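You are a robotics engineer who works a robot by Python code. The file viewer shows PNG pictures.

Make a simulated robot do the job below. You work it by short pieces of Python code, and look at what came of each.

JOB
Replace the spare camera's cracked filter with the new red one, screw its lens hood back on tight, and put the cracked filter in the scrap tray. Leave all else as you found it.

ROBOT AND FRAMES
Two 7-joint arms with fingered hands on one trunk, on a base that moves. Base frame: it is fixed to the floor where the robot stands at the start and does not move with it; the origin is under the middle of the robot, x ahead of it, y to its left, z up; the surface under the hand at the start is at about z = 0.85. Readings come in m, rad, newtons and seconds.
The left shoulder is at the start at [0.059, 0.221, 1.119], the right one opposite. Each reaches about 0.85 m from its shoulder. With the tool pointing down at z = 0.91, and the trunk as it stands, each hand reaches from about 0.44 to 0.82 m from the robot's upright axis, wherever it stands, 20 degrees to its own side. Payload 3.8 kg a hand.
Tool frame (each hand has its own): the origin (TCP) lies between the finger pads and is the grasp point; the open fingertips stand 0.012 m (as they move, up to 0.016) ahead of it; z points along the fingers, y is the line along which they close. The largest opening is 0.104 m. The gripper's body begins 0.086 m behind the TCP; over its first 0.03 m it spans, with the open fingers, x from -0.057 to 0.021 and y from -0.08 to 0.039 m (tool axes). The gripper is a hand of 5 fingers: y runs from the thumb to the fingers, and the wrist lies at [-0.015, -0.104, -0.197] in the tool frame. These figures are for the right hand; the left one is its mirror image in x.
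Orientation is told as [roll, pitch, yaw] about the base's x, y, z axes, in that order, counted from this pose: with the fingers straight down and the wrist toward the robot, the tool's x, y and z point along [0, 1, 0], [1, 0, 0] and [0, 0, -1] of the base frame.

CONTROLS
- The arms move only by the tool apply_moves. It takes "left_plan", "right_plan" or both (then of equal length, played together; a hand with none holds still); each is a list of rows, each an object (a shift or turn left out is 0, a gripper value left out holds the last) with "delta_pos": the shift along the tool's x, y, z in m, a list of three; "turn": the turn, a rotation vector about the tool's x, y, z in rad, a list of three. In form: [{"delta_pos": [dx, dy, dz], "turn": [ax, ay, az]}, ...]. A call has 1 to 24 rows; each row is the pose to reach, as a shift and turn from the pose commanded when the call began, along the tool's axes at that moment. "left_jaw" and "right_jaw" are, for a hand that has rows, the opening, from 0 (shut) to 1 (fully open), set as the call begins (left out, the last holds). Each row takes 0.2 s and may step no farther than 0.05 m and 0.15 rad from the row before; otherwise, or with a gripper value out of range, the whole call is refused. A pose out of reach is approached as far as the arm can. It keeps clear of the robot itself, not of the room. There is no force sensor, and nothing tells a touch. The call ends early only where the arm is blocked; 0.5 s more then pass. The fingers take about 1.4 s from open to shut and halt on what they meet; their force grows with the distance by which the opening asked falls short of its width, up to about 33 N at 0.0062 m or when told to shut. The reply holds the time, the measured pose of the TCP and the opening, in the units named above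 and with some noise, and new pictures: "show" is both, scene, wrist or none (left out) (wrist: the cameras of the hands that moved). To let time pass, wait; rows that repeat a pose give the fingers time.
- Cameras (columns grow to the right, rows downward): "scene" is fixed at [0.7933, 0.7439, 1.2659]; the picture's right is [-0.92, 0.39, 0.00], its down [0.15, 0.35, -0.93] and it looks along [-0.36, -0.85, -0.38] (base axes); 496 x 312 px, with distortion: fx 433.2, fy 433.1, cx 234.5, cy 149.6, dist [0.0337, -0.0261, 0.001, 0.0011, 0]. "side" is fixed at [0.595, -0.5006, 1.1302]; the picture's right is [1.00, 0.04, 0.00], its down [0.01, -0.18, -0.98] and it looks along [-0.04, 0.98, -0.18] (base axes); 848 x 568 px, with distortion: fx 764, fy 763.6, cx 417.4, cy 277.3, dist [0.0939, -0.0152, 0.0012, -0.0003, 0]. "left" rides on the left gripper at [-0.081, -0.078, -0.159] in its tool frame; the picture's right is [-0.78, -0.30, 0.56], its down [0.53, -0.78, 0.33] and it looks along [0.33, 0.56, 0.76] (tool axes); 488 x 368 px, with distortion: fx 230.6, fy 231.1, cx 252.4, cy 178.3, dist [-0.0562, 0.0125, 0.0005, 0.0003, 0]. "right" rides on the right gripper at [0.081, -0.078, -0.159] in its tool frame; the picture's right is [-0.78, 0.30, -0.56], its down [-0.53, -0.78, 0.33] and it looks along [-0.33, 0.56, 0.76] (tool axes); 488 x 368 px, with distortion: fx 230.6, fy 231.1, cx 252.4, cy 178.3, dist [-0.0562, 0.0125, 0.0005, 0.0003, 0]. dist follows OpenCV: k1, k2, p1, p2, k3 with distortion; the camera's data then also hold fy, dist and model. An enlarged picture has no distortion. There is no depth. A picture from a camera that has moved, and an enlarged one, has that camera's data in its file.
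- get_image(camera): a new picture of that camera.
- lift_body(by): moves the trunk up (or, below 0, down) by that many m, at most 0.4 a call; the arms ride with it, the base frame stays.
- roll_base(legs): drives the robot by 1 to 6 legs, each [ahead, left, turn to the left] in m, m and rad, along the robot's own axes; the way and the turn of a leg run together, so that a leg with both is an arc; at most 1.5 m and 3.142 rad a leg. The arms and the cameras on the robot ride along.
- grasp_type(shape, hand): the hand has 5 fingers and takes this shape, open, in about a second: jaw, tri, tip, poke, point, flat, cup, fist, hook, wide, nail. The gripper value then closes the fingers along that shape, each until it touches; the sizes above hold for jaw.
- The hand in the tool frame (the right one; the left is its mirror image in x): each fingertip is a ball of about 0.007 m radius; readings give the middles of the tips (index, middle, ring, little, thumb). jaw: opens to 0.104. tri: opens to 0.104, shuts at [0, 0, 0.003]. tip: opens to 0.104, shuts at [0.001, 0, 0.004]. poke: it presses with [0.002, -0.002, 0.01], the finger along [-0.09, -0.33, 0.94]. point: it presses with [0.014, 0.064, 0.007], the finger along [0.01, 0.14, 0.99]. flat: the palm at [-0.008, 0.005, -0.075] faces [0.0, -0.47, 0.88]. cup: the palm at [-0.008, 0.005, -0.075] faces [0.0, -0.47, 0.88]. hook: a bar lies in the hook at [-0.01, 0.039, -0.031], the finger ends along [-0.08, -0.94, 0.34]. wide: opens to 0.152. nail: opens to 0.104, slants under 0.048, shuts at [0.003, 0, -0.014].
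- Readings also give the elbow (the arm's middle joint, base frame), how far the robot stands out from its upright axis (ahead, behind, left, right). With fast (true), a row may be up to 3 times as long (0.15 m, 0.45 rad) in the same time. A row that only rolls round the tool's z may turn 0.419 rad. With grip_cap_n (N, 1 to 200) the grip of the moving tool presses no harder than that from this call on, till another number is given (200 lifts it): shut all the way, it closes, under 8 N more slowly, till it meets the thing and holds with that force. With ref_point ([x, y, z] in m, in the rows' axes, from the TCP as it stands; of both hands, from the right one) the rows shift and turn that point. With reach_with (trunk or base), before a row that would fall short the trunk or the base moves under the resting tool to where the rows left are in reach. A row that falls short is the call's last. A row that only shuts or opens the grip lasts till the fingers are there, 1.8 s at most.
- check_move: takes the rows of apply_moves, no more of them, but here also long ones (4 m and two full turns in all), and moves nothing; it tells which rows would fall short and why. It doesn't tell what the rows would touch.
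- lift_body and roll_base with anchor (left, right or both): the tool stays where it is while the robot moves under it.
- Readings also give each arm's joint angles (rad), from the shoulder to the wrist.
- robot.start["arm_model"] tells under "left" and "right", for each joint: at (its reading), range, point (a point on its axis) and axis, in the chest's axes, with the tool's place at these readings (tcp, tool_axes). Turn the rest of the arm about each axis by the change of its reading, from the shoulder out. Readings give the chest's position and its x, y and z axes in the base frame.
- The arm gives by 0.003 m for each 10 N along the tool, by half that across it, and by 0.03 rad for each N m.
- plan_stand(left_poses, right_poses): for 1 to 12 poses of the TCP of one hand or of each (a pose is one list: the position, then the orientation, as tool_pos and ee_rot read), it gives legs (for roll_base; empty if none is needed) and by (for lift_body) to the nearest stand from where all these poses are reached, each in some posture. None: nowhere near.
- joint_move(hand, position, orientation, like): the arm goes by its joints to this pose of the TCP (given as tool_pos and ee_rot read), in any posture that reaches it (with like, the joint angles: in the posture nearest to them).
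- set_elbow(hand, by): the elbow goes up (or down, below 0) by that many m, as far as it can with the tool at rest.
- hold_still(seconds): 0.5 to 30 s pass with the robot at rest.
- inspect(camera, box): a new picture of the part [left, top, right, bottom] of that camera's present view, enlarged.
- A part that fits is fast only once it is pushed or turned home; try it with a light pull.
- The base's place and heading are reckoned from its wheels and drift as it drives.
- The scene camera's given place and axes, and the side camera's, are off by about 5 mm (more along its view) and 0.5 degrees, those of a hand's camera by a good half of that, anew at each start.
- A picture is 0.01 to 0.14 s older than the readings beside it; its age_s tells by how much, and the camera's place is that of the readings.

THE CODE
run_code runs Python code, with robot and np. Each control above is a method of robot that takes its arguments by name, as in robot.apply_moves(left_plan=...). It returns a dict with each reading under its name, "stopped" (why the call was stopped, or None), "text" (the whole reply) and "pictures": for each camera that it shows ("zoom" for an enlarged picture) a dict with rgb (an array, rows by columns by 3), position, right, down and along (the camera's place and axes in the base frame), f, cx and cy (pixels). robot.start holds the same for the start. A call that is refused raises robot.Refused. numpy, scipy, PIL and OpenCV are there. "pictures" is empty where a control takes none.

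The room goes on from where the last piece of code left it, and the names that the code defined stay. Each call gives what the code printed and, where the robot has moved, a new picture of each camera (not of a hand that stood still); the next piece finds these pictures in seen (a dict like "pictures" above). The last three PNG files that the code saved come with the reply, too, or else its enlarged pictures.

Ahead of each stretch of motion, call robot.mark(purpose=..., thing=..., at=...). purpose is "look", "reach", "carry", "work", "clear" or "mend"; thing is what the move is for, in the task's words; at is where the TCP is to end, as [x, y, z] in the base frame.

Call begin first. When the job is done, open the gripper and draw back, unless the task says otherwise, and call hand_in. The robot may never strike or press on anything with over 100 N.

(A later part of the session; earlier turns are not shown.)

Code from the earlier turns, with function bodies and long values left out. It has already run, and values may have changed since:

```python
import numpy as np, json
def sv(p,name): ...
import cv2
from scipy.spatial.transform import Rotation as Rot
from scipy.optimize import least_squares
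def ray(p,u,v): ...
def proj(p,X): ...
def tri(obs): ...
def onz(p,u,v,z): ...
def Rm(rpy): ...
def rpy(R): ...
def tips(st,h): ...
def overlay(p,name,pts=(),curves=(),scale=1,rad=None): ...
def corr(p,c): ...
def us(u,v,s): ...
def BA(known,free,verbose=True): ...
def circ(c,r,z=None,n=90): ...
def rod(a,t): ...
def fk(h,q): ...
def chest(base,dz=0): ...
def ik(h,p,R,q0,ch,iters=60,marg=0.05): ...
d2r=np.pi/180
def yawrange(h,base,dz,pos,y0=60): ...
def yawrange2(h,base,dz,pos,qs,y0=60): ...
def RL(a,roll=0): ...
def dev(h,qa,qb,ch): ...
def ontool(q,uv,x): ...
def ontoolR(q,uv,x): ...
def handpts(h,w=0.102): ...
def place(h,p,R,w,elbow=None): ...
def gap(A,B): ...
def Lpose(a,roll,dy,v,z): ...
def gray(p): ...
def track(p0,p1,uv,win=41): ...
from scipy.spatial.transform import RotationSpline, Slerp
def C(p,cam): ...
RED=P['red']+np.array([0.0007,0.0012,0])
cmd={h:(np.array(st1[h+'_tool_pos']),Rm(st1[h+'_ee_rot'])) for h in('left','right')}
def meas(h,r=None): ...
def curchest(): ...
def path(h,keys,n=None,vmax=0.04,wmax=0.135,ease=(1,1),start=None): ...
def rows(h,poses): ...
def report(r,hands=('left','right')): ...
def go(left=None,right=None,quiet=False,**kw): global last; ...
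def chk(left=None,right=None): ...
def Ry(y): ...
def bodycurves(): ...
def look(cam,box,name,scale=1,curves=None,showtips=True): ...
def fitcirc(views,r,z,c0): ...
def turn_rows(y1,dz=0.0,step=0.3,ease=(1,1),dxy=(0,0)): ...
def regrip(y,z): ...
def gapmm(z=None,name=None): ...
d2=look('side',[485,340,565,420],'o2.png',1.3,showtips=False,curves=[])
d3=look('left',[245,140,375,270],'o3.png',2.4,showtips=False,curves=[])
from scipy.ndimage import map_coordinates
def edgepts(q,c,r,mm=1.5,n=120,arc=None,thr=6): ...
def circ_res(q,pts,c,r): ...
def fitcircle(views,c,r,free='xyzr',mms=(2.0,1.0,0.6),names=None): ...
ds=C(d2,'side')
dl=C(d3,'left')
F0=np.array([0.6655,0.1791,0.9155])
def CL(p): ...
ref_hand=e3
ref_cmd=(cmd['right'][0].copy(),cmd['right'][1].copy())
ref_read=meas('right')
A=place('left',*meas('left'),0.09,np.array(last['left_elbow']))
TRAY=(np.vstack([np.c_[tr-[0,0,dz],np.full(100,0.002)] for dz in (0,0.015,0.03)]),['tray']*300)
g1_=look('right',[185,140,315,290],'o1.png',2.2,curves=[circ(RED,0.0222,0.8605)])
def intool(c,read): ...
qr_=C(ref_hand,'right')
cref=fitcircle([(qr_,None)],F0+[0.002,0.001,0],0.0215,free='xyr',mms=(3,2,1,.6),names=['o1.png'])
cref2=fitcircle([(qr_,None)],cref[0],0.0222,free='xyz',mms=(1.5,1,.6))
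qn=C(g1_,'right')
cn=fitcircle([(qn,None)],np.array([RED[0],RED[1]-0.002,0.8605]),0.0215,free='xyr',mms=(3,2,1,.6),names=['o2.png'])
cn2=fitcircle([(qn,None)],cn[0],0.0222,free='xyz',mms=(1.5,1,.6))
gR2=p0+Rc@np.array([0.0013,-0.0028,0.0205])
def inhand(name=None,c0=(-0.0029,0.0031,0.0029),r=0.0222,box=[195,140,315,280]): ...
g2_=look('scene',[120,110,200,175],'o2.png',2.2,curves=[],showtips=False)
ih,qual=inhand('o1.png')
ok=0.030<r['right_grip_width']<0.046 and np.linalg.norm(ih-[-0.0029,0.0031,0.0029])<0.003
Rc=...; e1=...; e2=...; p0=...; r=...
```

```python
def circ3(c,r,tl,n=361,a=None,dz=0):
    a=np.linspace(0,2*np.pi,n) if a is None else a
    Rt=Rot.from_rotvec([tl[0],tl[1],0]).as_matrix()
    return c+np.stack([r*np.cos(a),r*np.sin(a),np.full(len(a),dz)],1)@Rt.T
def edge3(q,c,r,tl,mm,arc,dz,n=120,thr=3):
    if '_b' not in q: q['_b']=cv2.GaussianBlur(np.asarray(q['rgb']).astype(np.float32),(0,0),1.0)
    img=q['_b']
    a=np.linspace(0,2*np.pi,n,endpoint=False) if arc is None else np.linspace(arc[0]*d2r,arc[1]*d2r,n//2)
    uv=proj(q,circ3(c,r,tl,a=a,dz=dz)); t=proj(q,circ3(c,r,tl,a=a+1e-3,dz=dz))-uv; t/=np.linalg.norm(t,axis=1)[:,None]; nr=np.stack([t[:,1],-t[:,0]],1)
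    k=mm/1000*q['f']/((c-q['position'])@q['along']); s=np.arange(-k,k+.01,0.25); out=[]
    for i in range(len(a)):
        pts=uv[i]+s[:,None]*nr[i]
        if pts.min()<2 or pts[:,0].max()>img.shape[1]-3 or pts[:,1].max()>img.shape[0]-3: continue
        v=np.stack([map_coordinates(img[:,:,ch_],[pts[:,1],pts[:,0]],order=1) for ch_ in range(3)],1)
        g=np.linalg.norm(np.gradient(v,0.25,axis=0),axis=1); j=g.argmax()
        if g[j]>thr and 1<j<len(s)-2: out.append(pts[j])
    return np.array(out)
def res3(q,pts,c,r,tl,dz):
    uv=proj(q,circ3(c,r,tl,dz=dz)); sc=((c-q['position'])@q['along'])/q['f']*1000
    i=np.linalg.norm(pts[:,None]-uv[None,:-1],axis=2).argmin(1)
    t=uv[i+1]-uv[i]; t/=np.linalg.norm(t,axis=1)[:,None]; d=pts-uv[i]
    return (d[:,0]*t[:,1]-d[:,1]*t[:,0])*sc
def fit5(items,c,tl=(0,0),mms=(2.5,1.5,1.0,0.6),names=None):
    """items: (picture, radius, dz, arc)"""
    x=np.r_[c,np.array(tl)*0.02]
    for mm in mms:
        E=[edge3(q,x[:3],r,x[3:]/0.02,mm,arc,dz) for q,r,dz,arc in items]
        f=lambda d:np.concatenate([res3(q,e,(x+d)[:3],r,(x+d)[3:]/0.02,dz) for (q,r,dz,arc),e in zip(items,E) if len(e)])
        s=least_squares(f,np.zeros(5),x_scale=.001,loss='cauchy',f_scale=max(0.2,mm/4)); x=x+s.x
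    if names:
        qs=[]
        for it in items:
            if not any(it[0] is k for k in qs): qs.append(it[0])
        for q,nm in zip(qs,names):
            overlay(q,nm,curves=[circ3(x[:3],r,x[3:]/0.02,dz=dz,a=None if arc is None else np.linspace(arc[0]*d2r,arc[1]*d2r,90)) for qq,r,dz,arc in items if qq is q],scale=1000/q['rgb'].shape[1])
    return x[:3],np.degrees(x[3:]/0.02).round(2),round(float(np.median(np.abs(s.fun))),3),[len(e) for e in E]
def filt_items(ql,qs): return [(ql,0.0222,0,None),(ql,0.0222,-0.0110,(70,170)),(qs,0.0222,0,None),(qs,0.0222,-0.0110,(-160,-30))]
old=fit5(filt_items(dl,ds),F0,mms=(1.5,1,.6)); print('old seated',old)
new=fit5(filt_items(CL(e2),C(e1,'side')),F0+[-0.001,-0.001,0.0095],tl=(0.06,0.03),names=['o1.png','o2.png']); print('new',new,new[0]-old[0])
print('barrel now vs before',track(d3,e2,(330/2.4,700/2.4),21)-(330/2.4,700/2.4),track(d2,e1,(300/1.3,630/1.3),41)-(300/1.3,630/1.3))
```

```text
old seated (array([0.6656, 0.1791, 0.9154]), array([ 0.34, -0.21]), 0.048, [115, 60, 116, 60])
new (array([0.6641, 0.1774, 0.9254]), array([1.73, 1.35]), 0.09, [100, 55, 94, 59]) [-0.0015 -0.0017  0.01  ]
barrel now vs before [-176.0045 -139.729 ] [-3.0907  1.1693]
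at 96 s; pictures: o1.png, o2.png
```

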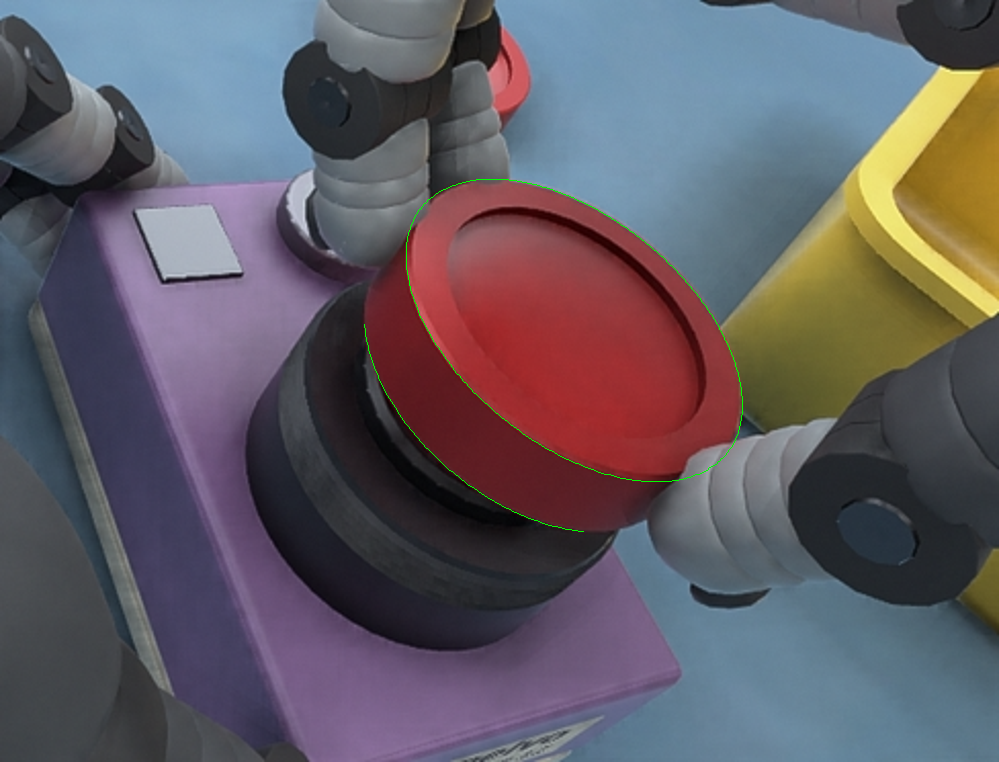

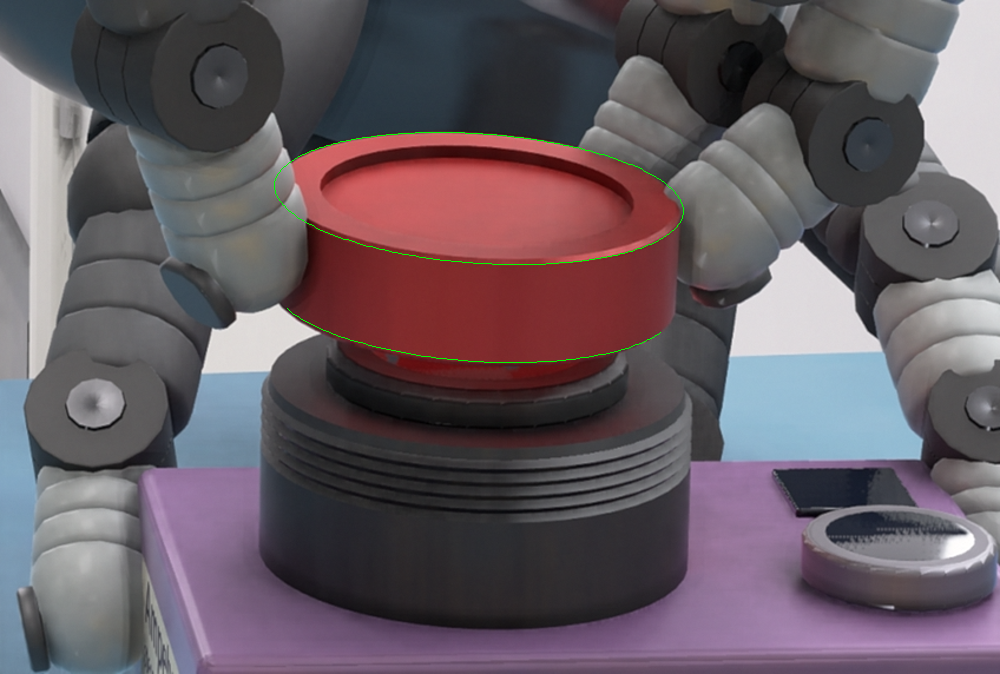

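```python
def see_filter(guess,names=('o1.png','o2.png'),tl=(0,0)):
    s_=robot.inspect(camera='side',box=[485,340,565,420])['pictures']['zoom']
    l_=robot.inspect(camera='left',box=[245,140,375,270])['pictures']['zoom']
    f=fit5(filt_items(CL(l_),C(s_,'side')),guess,tl=tl,mms=(2,1.2,.8,.6),names=names)
    print('filter',f,'offset mm',((f[0]-old[0])*1000).round(2)); return f,l_,s_
p0,Rc=cmd['right']
Rn=Rot.from_rotvec(np.radians([-1.3,-1.5,0])).as_matrix()@Rc
p1=p0+[0.0013,0.0016,-0.0048]
r=go(right=[(p0+[0.001,0.0012,-0.002],Slerp([0,1],Rot.from_matrix([Rc,Rn]))(0.7).as_matrix()),(p1,Rn)])
f,l_,s_=see_filter(F0+[0,0,0.0052])
```

```text
t 96.6 stopped None
right [0.6661 0.1819 0.9217] [-1.8 -0.9 20. ] err mm [ 1.1 -0.8  1.1] deg [-0.11  0.01 -0.02] w 0.0349 q [2.121, 0.946, -2.032, 1.904, -2.053, 1.087, -1.923]
filter (array([0.6654, 0.1788, 0.9207]), array([ 0.21, -0.57]), 0.089, [101, 60, 80, 60]) offset mm [-0.18 -0.29  5.28]
at 97 s; pictures: scene, right, side, o1.png, o2.png
```

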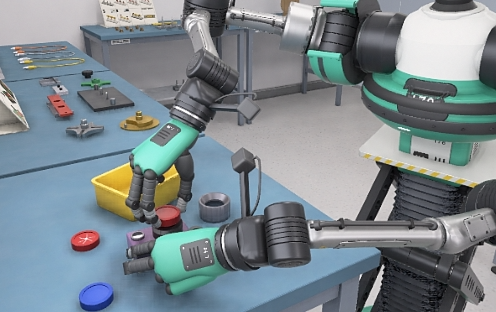

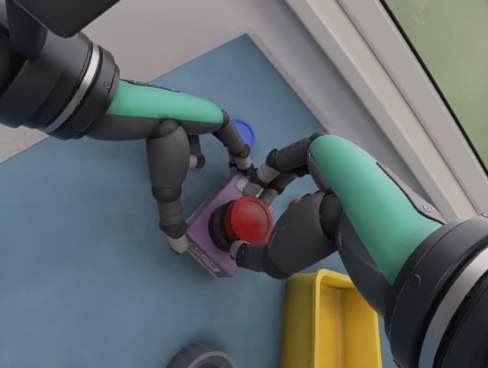

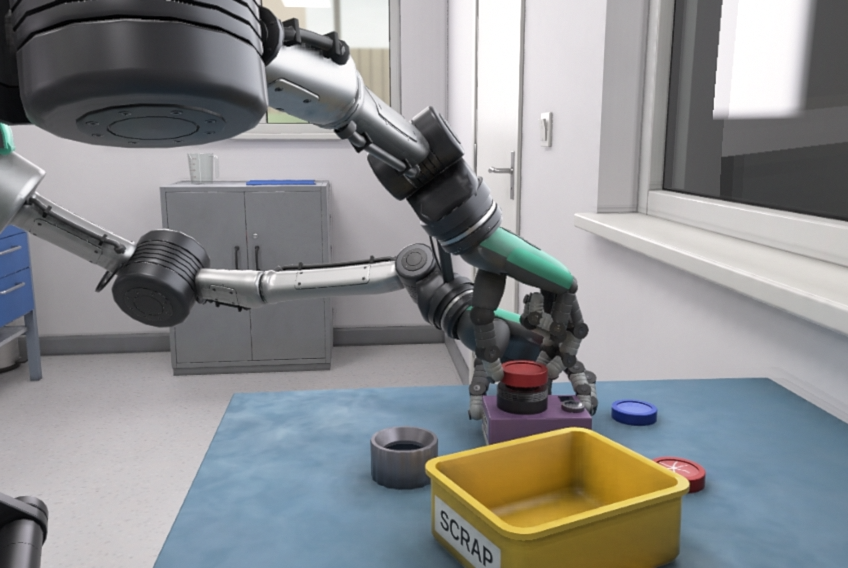

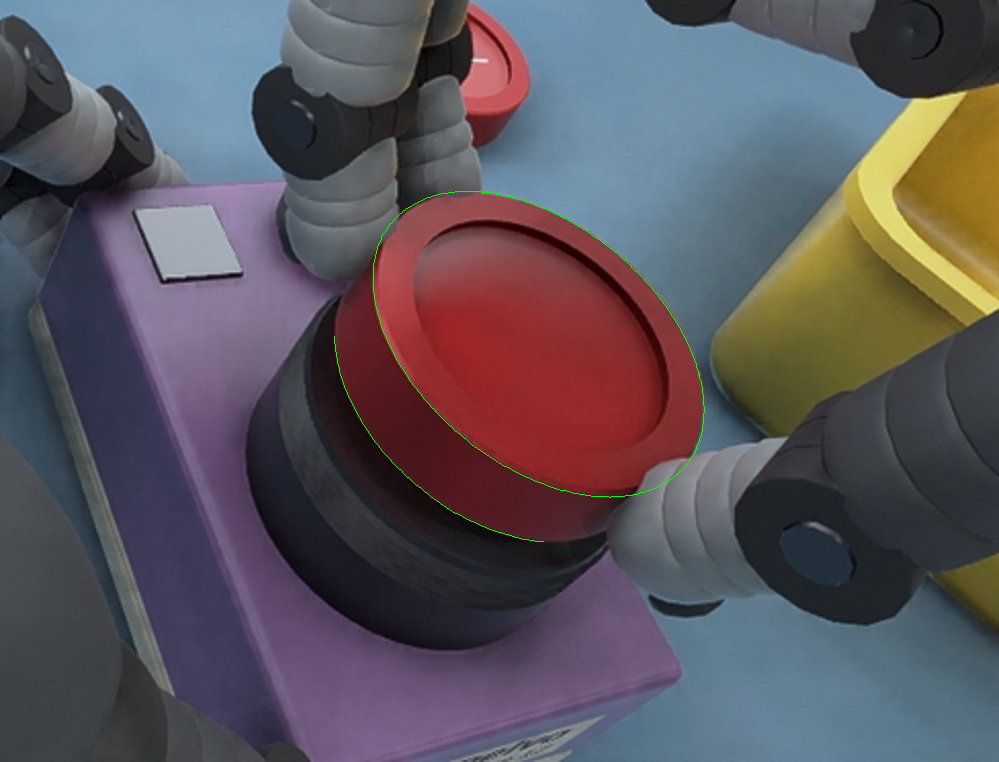

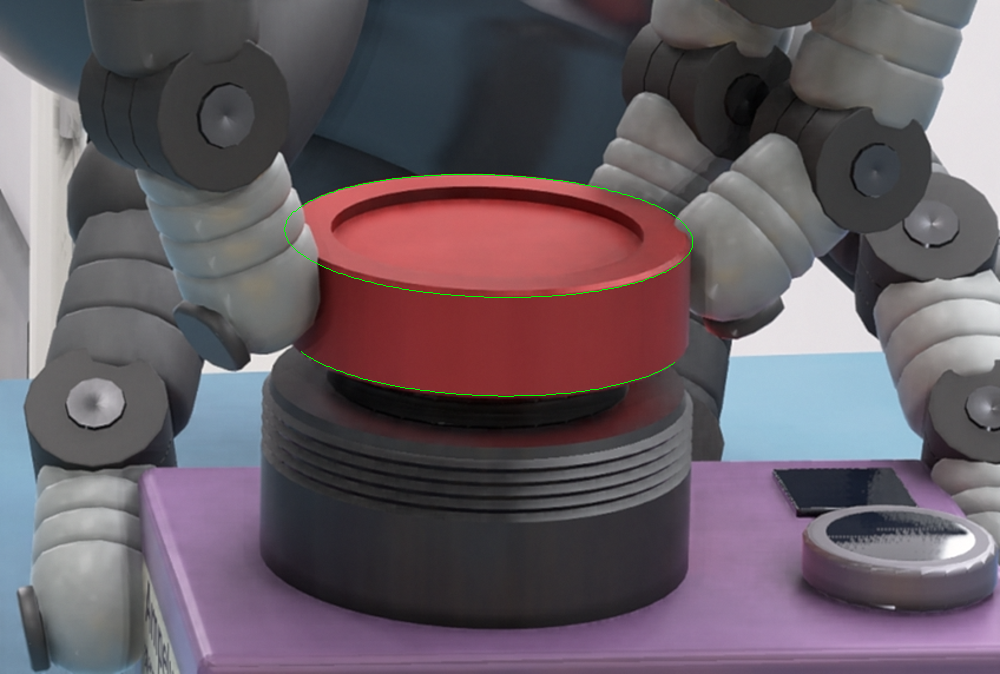

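```python
p0,Rc=cmd['right']
r=go(right=[(p0+[0,0.0002,-0.003],Rc),(p0+[0,0.0002,-0.0058],Rc)])
f,l_,s_=see_filter(F0+[0,0,0.0003])
```

```text
t 97.4 stopped None
right [0.6643 0.1823 0.917 ] [-1.9 -0.9 19.9] err mm [-0.7 -0.6  2.2] deg [-0.18  0.05 -0.08] w 0.035 q [2.112, 0.948, -2.035, 1.908, -2.066, 1.082, -1.911]
filter (array([0.6645, 0.1789, 0.9154]), array([ 0.38, -0.38]), 0.086, [104, 60, 88, 60]) offset mm [-1.12 -0.21  0.07]
at 97 s; pictures: scene, right, side, o1.png, o2.png
```

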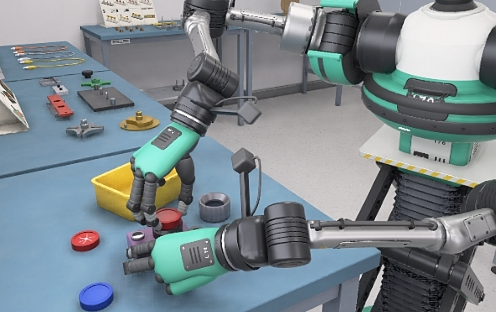

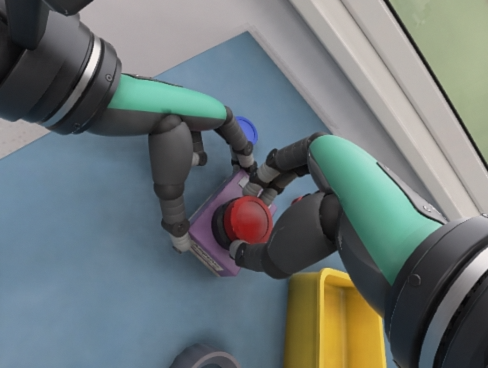

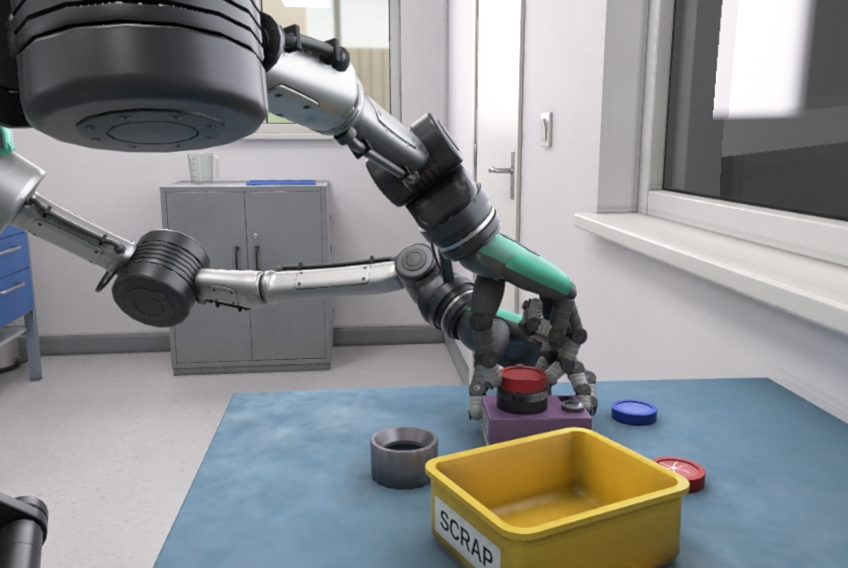

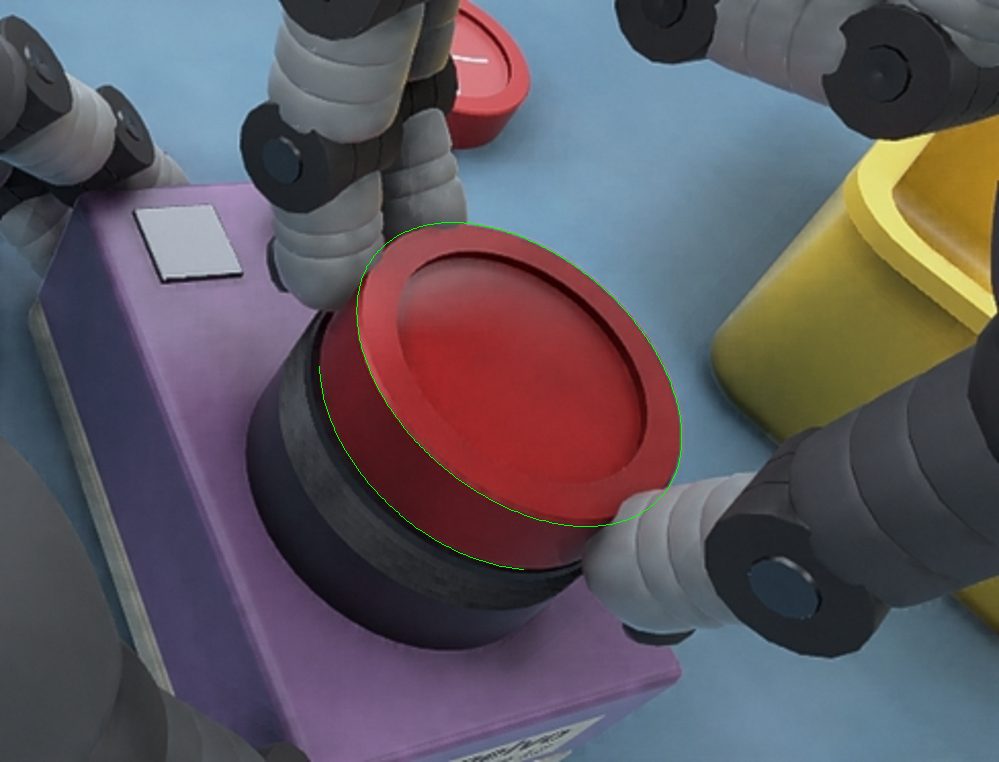

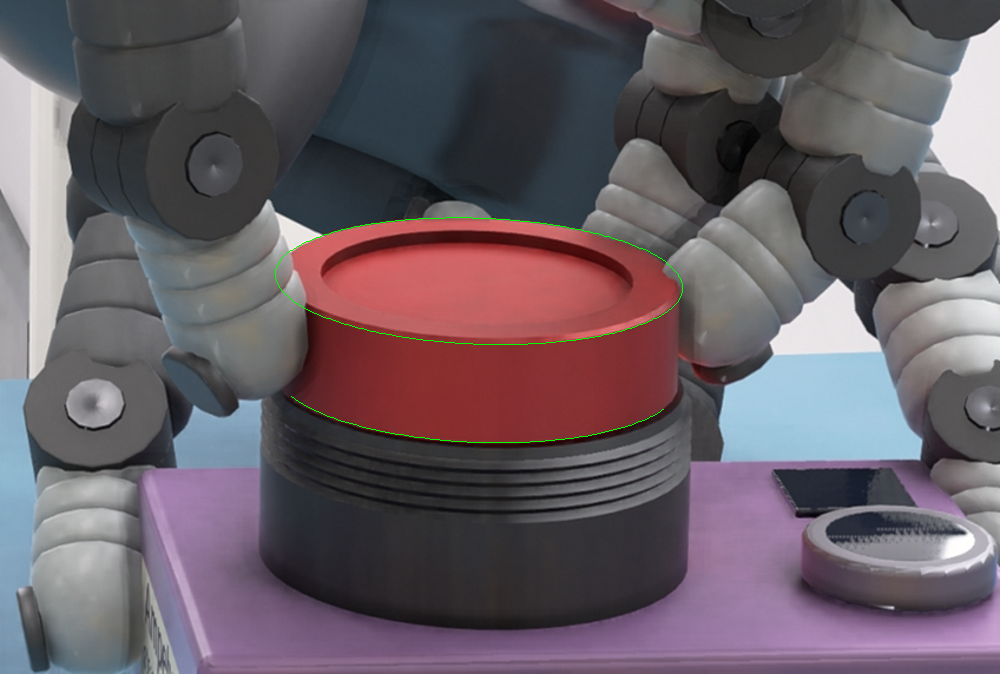

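```python
hs=C(robot.inspect(camera='side',box=[350,410,460,500])['pictures']['zoom'],'side'); hsc=C(robot.inspect(camera='scene',box=[185,180,245,230])['pictures']['zoom'],'scene')
hp=fit5([(hs,0.0275,0,None),(hsc,0.0275,0,None)],[0.5585,0.1085,0.882],mms=(1.5,1,.6),names=['o3.png']); print(hp)
gH=np.array([hp[0][0]-0.0015,hp[0][1]+0.002,0.874]); print(gH)
p0,Rc=cmd['right']
robot.mark(purpose='clear',thing='new red filter',at=[float(p0[0]),float(p0[1]),0.94])
r=go(right=[cmd['right']],right_jaw=0.72,quiet=True)
robot.mark(purpose='reach',thing='lens hood',at=[float(v) for v in gH])
PP=path('right',[(p0+[-0.001,-0.001,0.025],Ry(21)),(np.array([0.61,0.143,0.945]),Ry(33)),(gH+[0.003,0.002,0.035],Ry(44)),(gH,Ry(45))],vmax=0.032)
print(np.array([p for p,R in PP])); print(min(gap(A,place('right',p,R,0.074)) for p,R in PP),min(gap(TRAY,place('right',p,R,0.074)) for p,R in PP))
r=go(right=PP)
f,l_,s_=see_filter(F0+[-0.001,0,0],names=['o1.png'])
seat=f
e3=look('right',[180,130,330,300],'o2.png',2.2,curves=[circ(hp[0],0.0275)])
```

```text
(array([0.5582, 0.111 , 0.8829]), array([ 0.89, -2.57]), 0.112, [25, 73])
[0.5567 0.113  0.874 ]
[[0.6648 0.1827 0.927 ]
 [0.6559 0.1756 0.9424]
 [0.6338 0.1594 0.9443]
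 [0.6112 0.1438 0.945 ]
 [0.5883 0.1305 0.9385]
 [0.5682 0.1196 0.9234]
 [0.5582 0.114  0.8993]
 [0.5569 0.1131 0.8814]
 [0.5567 0.113  0.874 ]]
(np.float64(0.0218), 'index', 'index') (np.float64(0.0498), 'tray', 'lit')
t 101.4 stopped None
right [0.5563 0.1114 0.8741] [-0.2 -0.1 45.2] err mm [-0.4 -1.6  0.1] deg [-0.04 -0.2   0.21] w 0.076 q [2.049, 1.442, -2.063, 2.325, -2.094, 0.883, -2.402]
filter (array([0.6649, 0.1784, 0.9159]), array([0.37, 0.22]), 0.053, [115, 60, 117, 60]) offset mm [-0.67 -0.68  0.53]
at 101 s; pictures: scene, right, side, o3.png, o1.png, o2.png
```

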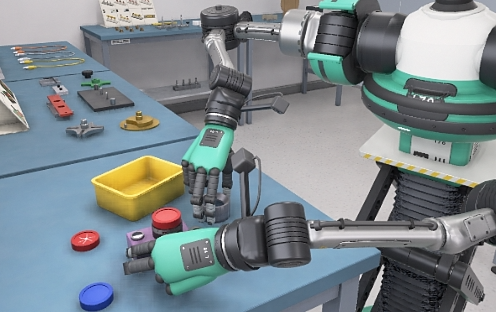

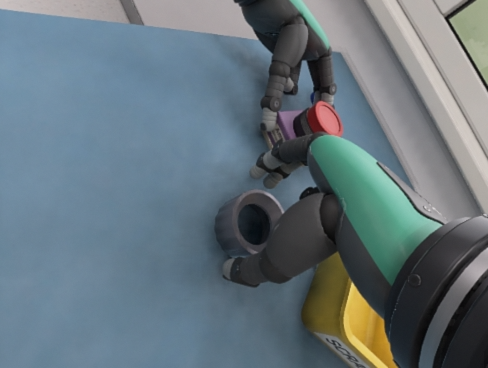

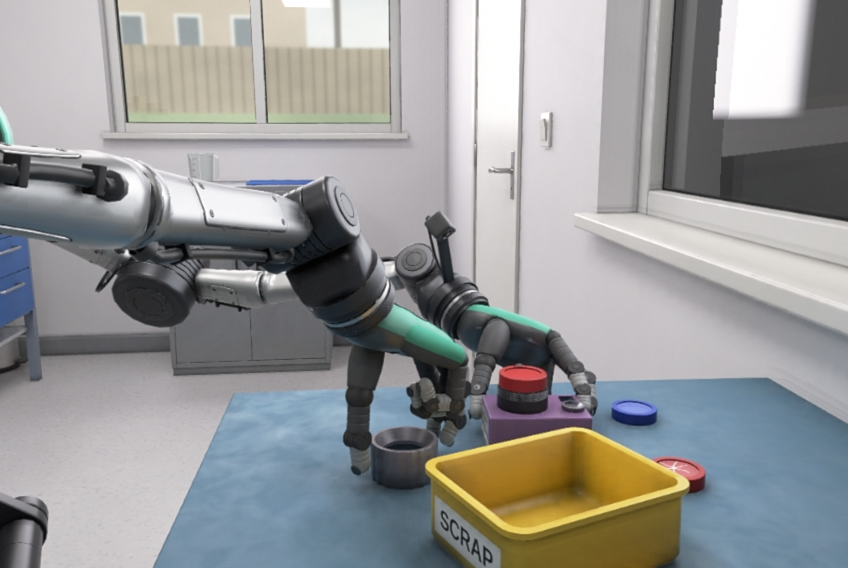

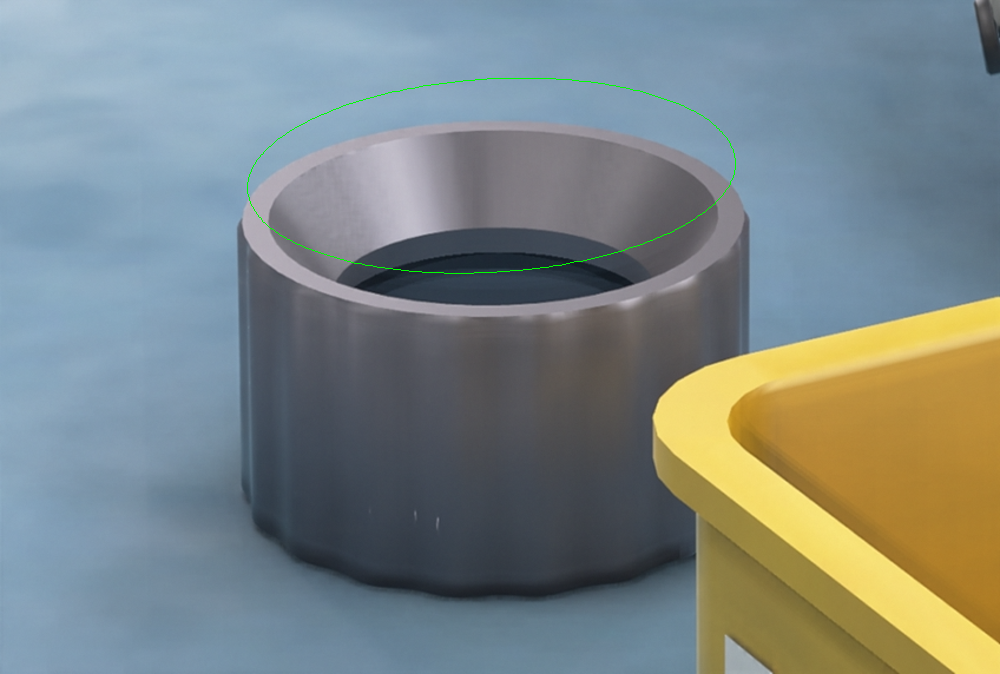

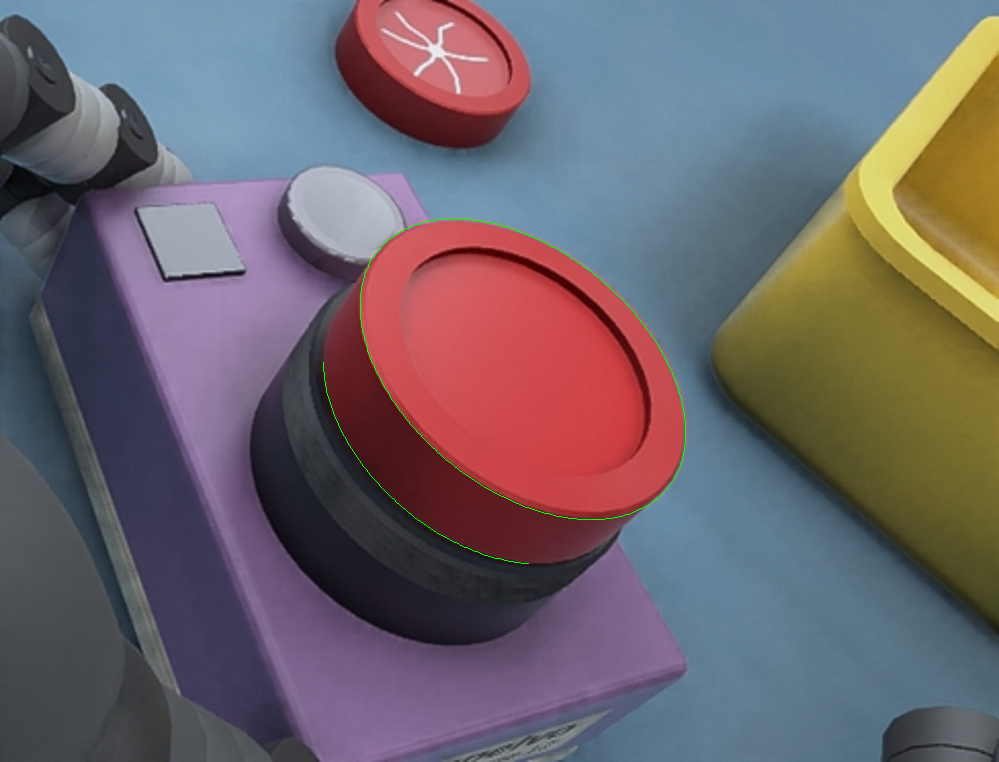

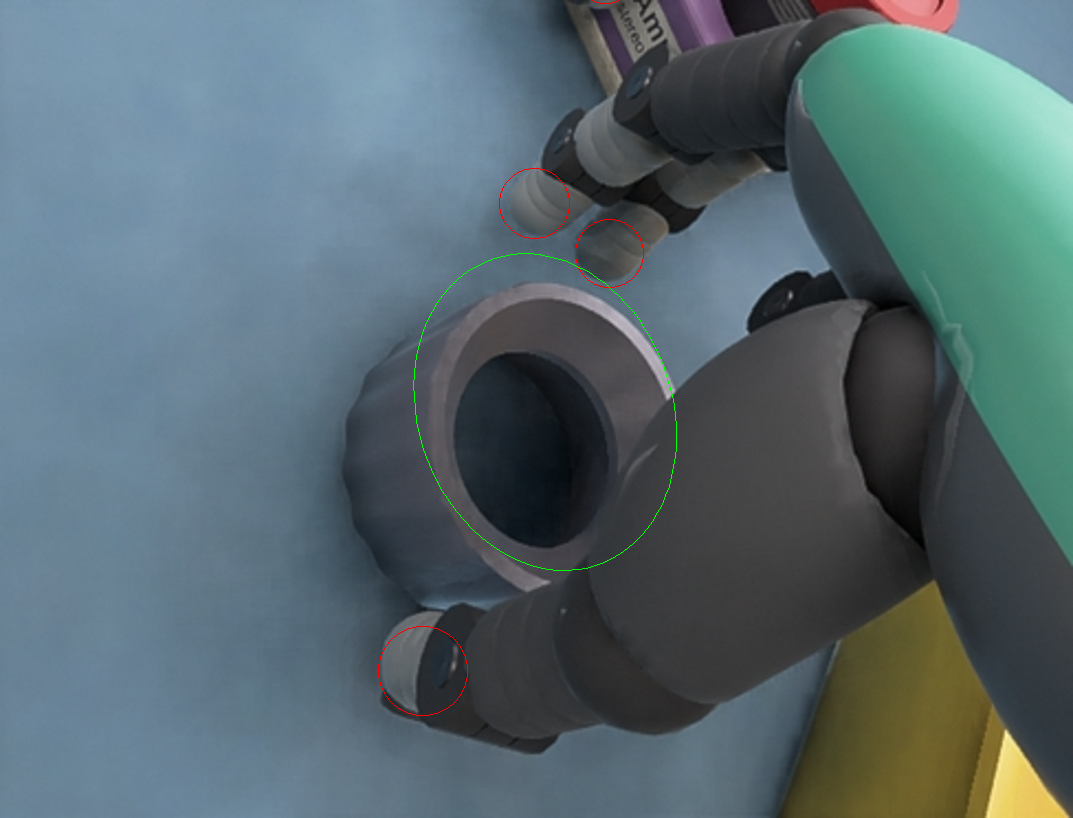

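```python
hs2=C(robot.inspect(camera='side',box=[350,410,460,500])['pictures']['zoom'],'side')
print([onz(hs,*us(494,219,1000/848),z) for z in (0.878,0.880,0.882)])
overlay(hsc,'o3.png',scale=2,curves=[circ([0.559,0.107,0.8795],0.0275)])
hp=fitcircle([(hs,None),(hsc,None)],[0.559,0.1072,0.8797],0.0277,free='xyz',mms=(1.2,.8,.5),names=['o1.png','o2.png']); print(hp)
q=C(e3,'right'); rd=meas('right')
hr=fitcircle([(q,(30,230))],hp[0]+[0.001,0,-0.001],0.0277,free='xyz',mms=(2,1.2,.8,.5),names=['o3.png']); print(hr,intool(hr[0],rd))
# earlier, centred grips for comparison
print(rd[0])
```

```text
[array([0.5586, 0.1092, 0.878 ]), array([0.5589, 0.1044, 0.88  ]), array([0.5592, 0.0996, 0.882 ])]
(array([0.5584, 0.1061, 0.8798]), 0.0277, 0.127, [102, 47])
(array([0.5594, 0.1052, 0.8822]), 0.0277, 0.077, [105]) [-0.0066 -0.0022 -0.008 ]
[0.5563 0.1114 0.8741]
at 101 s; pictures: o1.png, o2.png, o3.png
```

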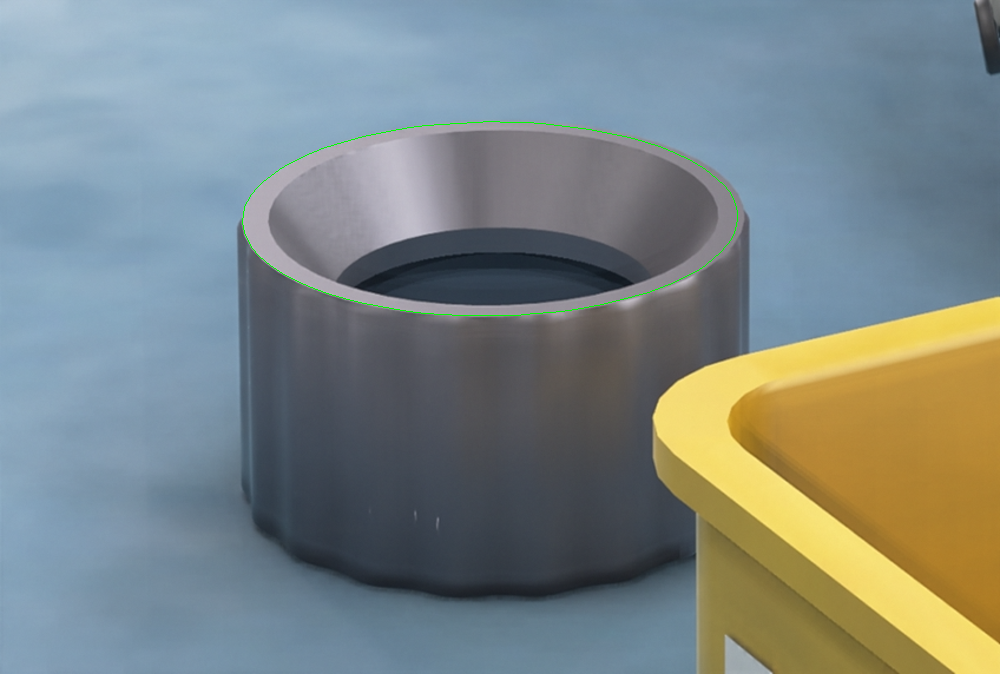

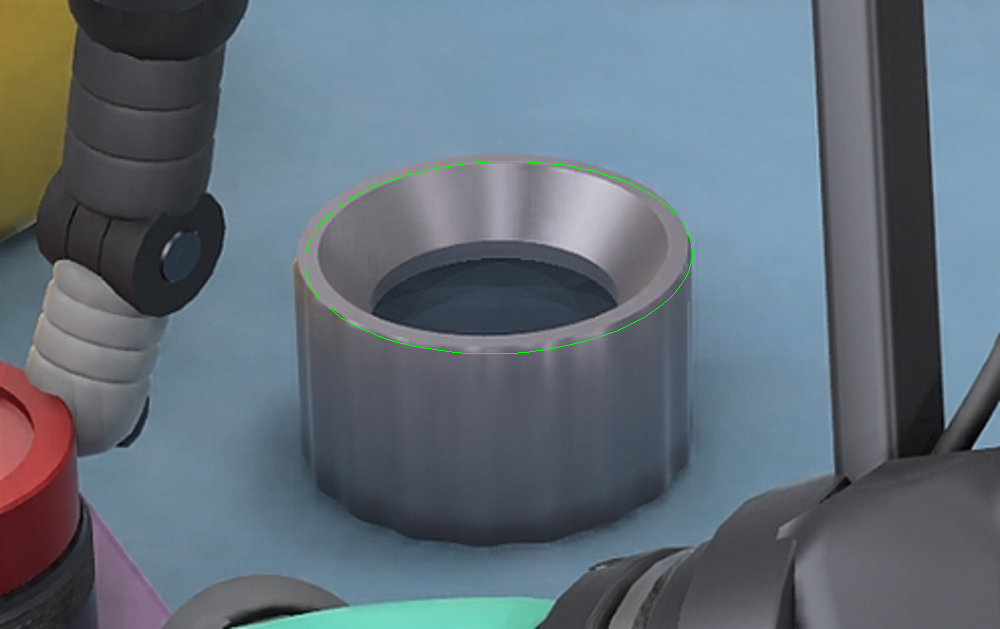

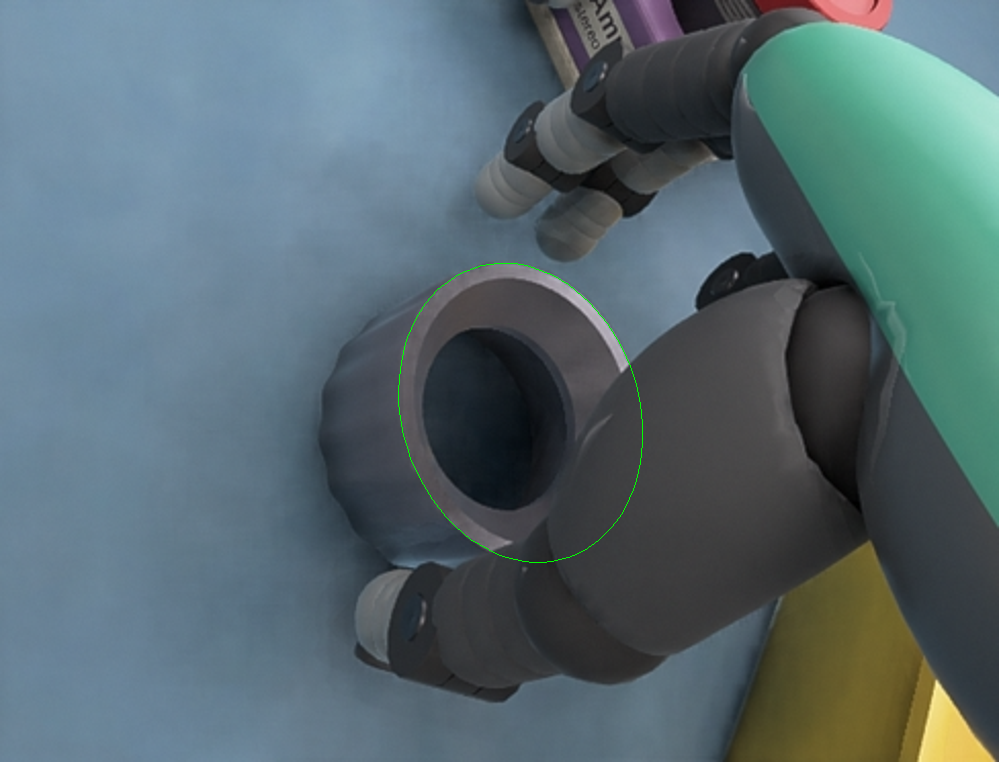

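```python
gH=np.array([0.5575,0.1078,0.8725])
robot.mark(purpose='reach',thing='lens hood',at=[float(v) for v in gH])
r=go(right=[(gH,Ry(45))],right_jaw=0.65,quiet=True)
r=go(right=[cmd['right']],right_jaw=0.28,grip_cap_n=200)
print(r['right_fingertips'])
e3=look('right',[215,160,295,270],'o1.png',2.4,curves=[],showtips=False)
hs2=C(robot.inspect(camera='side',box=[350,410,460,500])['pictures']['zoom'],'side')
print(fitcircle([(hs2,None)],[0.5588,0.105,0.880],0.028,free='xy',mms=(1.2,.8,.5),names=['o2.png']))
```

```text
t 103.4 stopped None
right [0.5581 0.1065 0.8727] [-0.2 -0.1 45.2] err mm [ 0.6 -1.3  0.2] deg [-0.04 -0.2   0.21] w 0.0414 q [2.044, 1.463, -2.065, 2.325, -2.093, 0.876, -2.424]
[[0.0099, 0.0302, 0.0039], [-0.0088, 0.0306, 0.0038], [-0.0254, -0.0071, -0.0615], [-0.0358, -0.0067, -0.0657], [0.0001, -0.0335, 0.0032]]
(array([0.5591, 0.1055, 0.88  ]), 0.028, 0.092, [87])
at 103 s; pictures: scene, right, side, o1.png, o2.png
```

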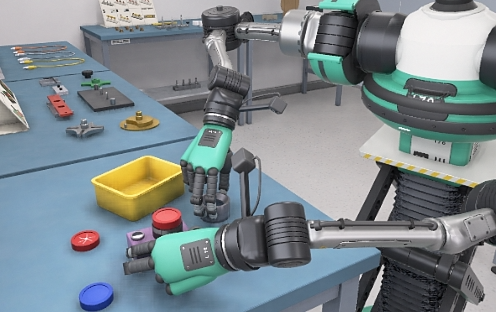

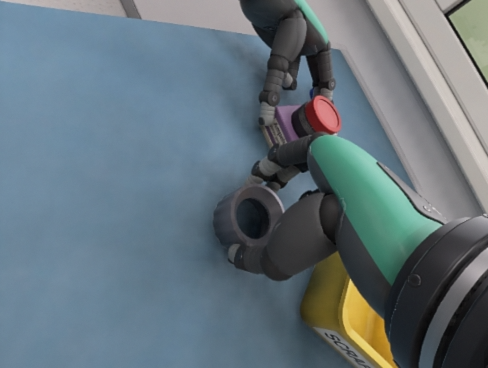

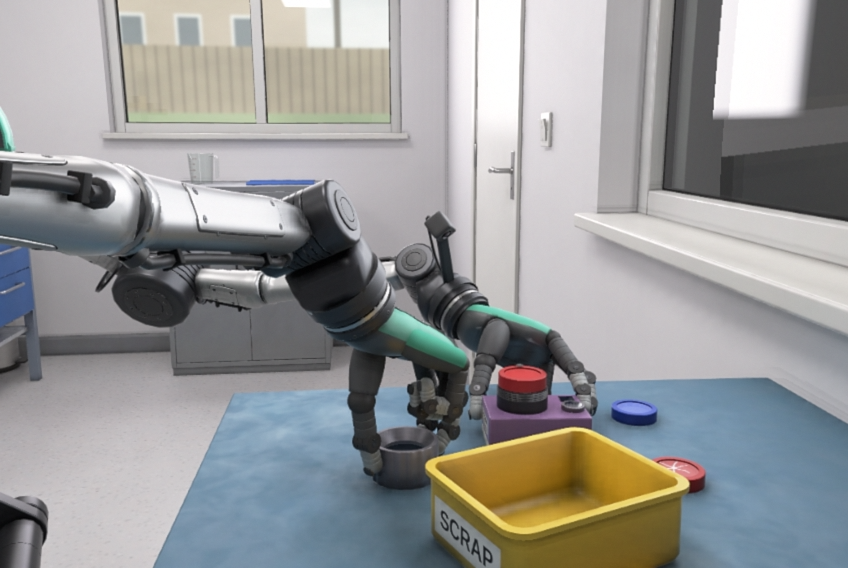

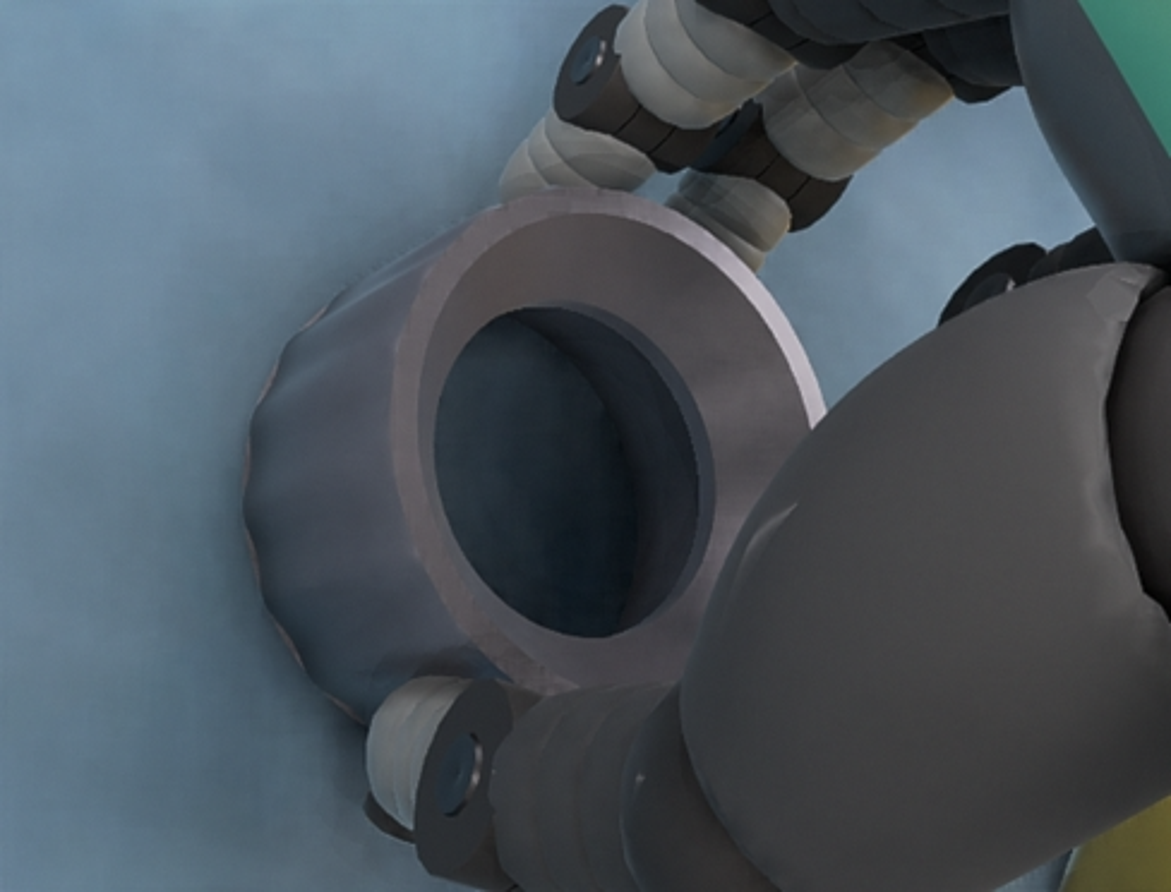

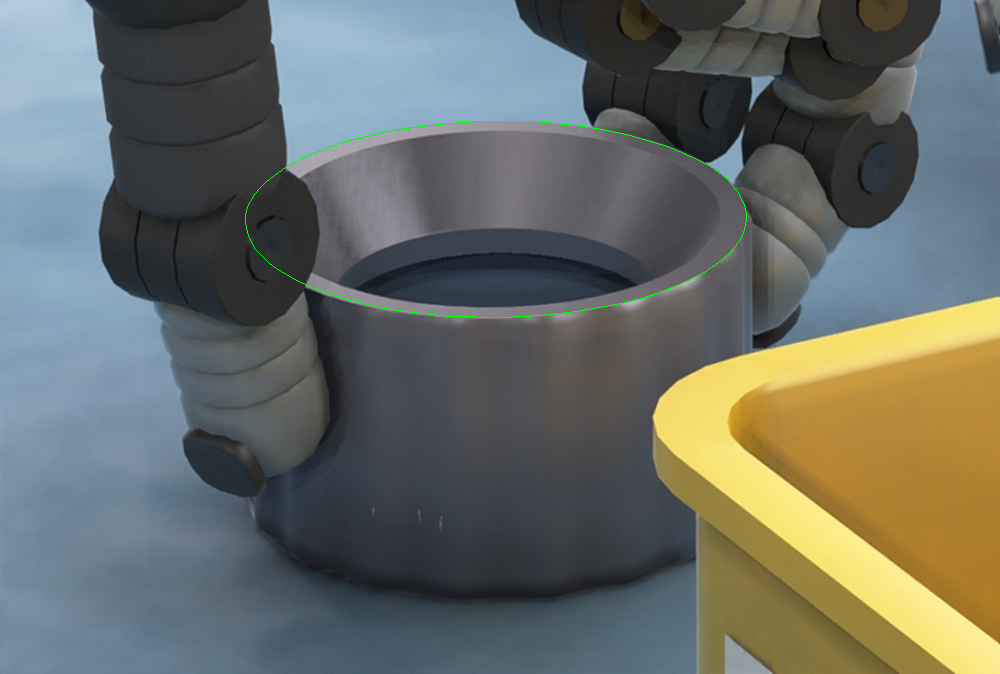

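```python
p0,Rc=cmd['right']
tH=np.array([0.6632,0.1809,0.9465])
robot.mark(purpose='carry',thing='lens hood (back onto the lens)',at=[0.6632,0.1809,0.9245])
PP=path('right',[(p0+[0.001,0.0,0.025],Ry(45)),(np.array([0.585,0.127,0.945]),Ry(46)),(np.array([0.635,0.162,0.962]),Ry(48)),(tH+[-0.002,-0.001,0.009],Ry(50)),(tH,Ry(50))],vmax=0.03,ease=(1,1.4))
print(np.array([p for p,R in PP]))
r=go(right=PP)
def hood_items(ql,qs): return [(ql,0.028,0,(-120,60)),(ql,0.025,0,None),(qs,0.028,0,None),(qs,0.025,0,(-110,180))]
def see_hood(guess,tl=(0,0),names=('o1.png','o2.png'),mms=(1.3,1.0,.7,.5),sbox=[475,315,575,420]):
    s_=robot.inspect(camera='side',box=sbox)['pictures']['zoom']
    l_=robot.inspect(camera='left',box=[240,110,410,280])['pictures']['zoom']
    f=fit5(hood_items(CL(l_),C(s_,'side')),guess,tl=tl,mms=mms,names=names)
    print('hood',f); return f,l_,s_
hf,l_,s_=see_hood(np.array([0.6648,0.1786,0.954]))
```

```text
[[0.5578 0.1078 0.8849]
 [0.5619 0.1099 0.9121]
 [0.5747 0.1194 0.9347]
 [0.5933 0.1329 0.9501]
 [0.6149 0.1481 0.9589]
 [0.6376 0.1638 0.9619]
 [0.6544 0.1755 0.9592]
 [0.6625 0.1806 0.9518]
 [0.6632 0.1809 0.9465]]
t 105.7 stopped None
right [0.663  0.1804 0.9458] [-0.1 -0.1 50.4] err mm [-0.2 -0.5 -0.7] deg [ 0.01 -0.08  0.42] w 0.0414 q [2.161, 1.056, -2.012, 1.826, -1.628, 0.843, -2.744]
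hood (array([0.6656, 0.1797, 0.9551]), array([-0.17, -0.48]), 0.084, [33, 36, 75, 43])
at 106 s; pictures: scene, right, side, o1.png, o2.png
```

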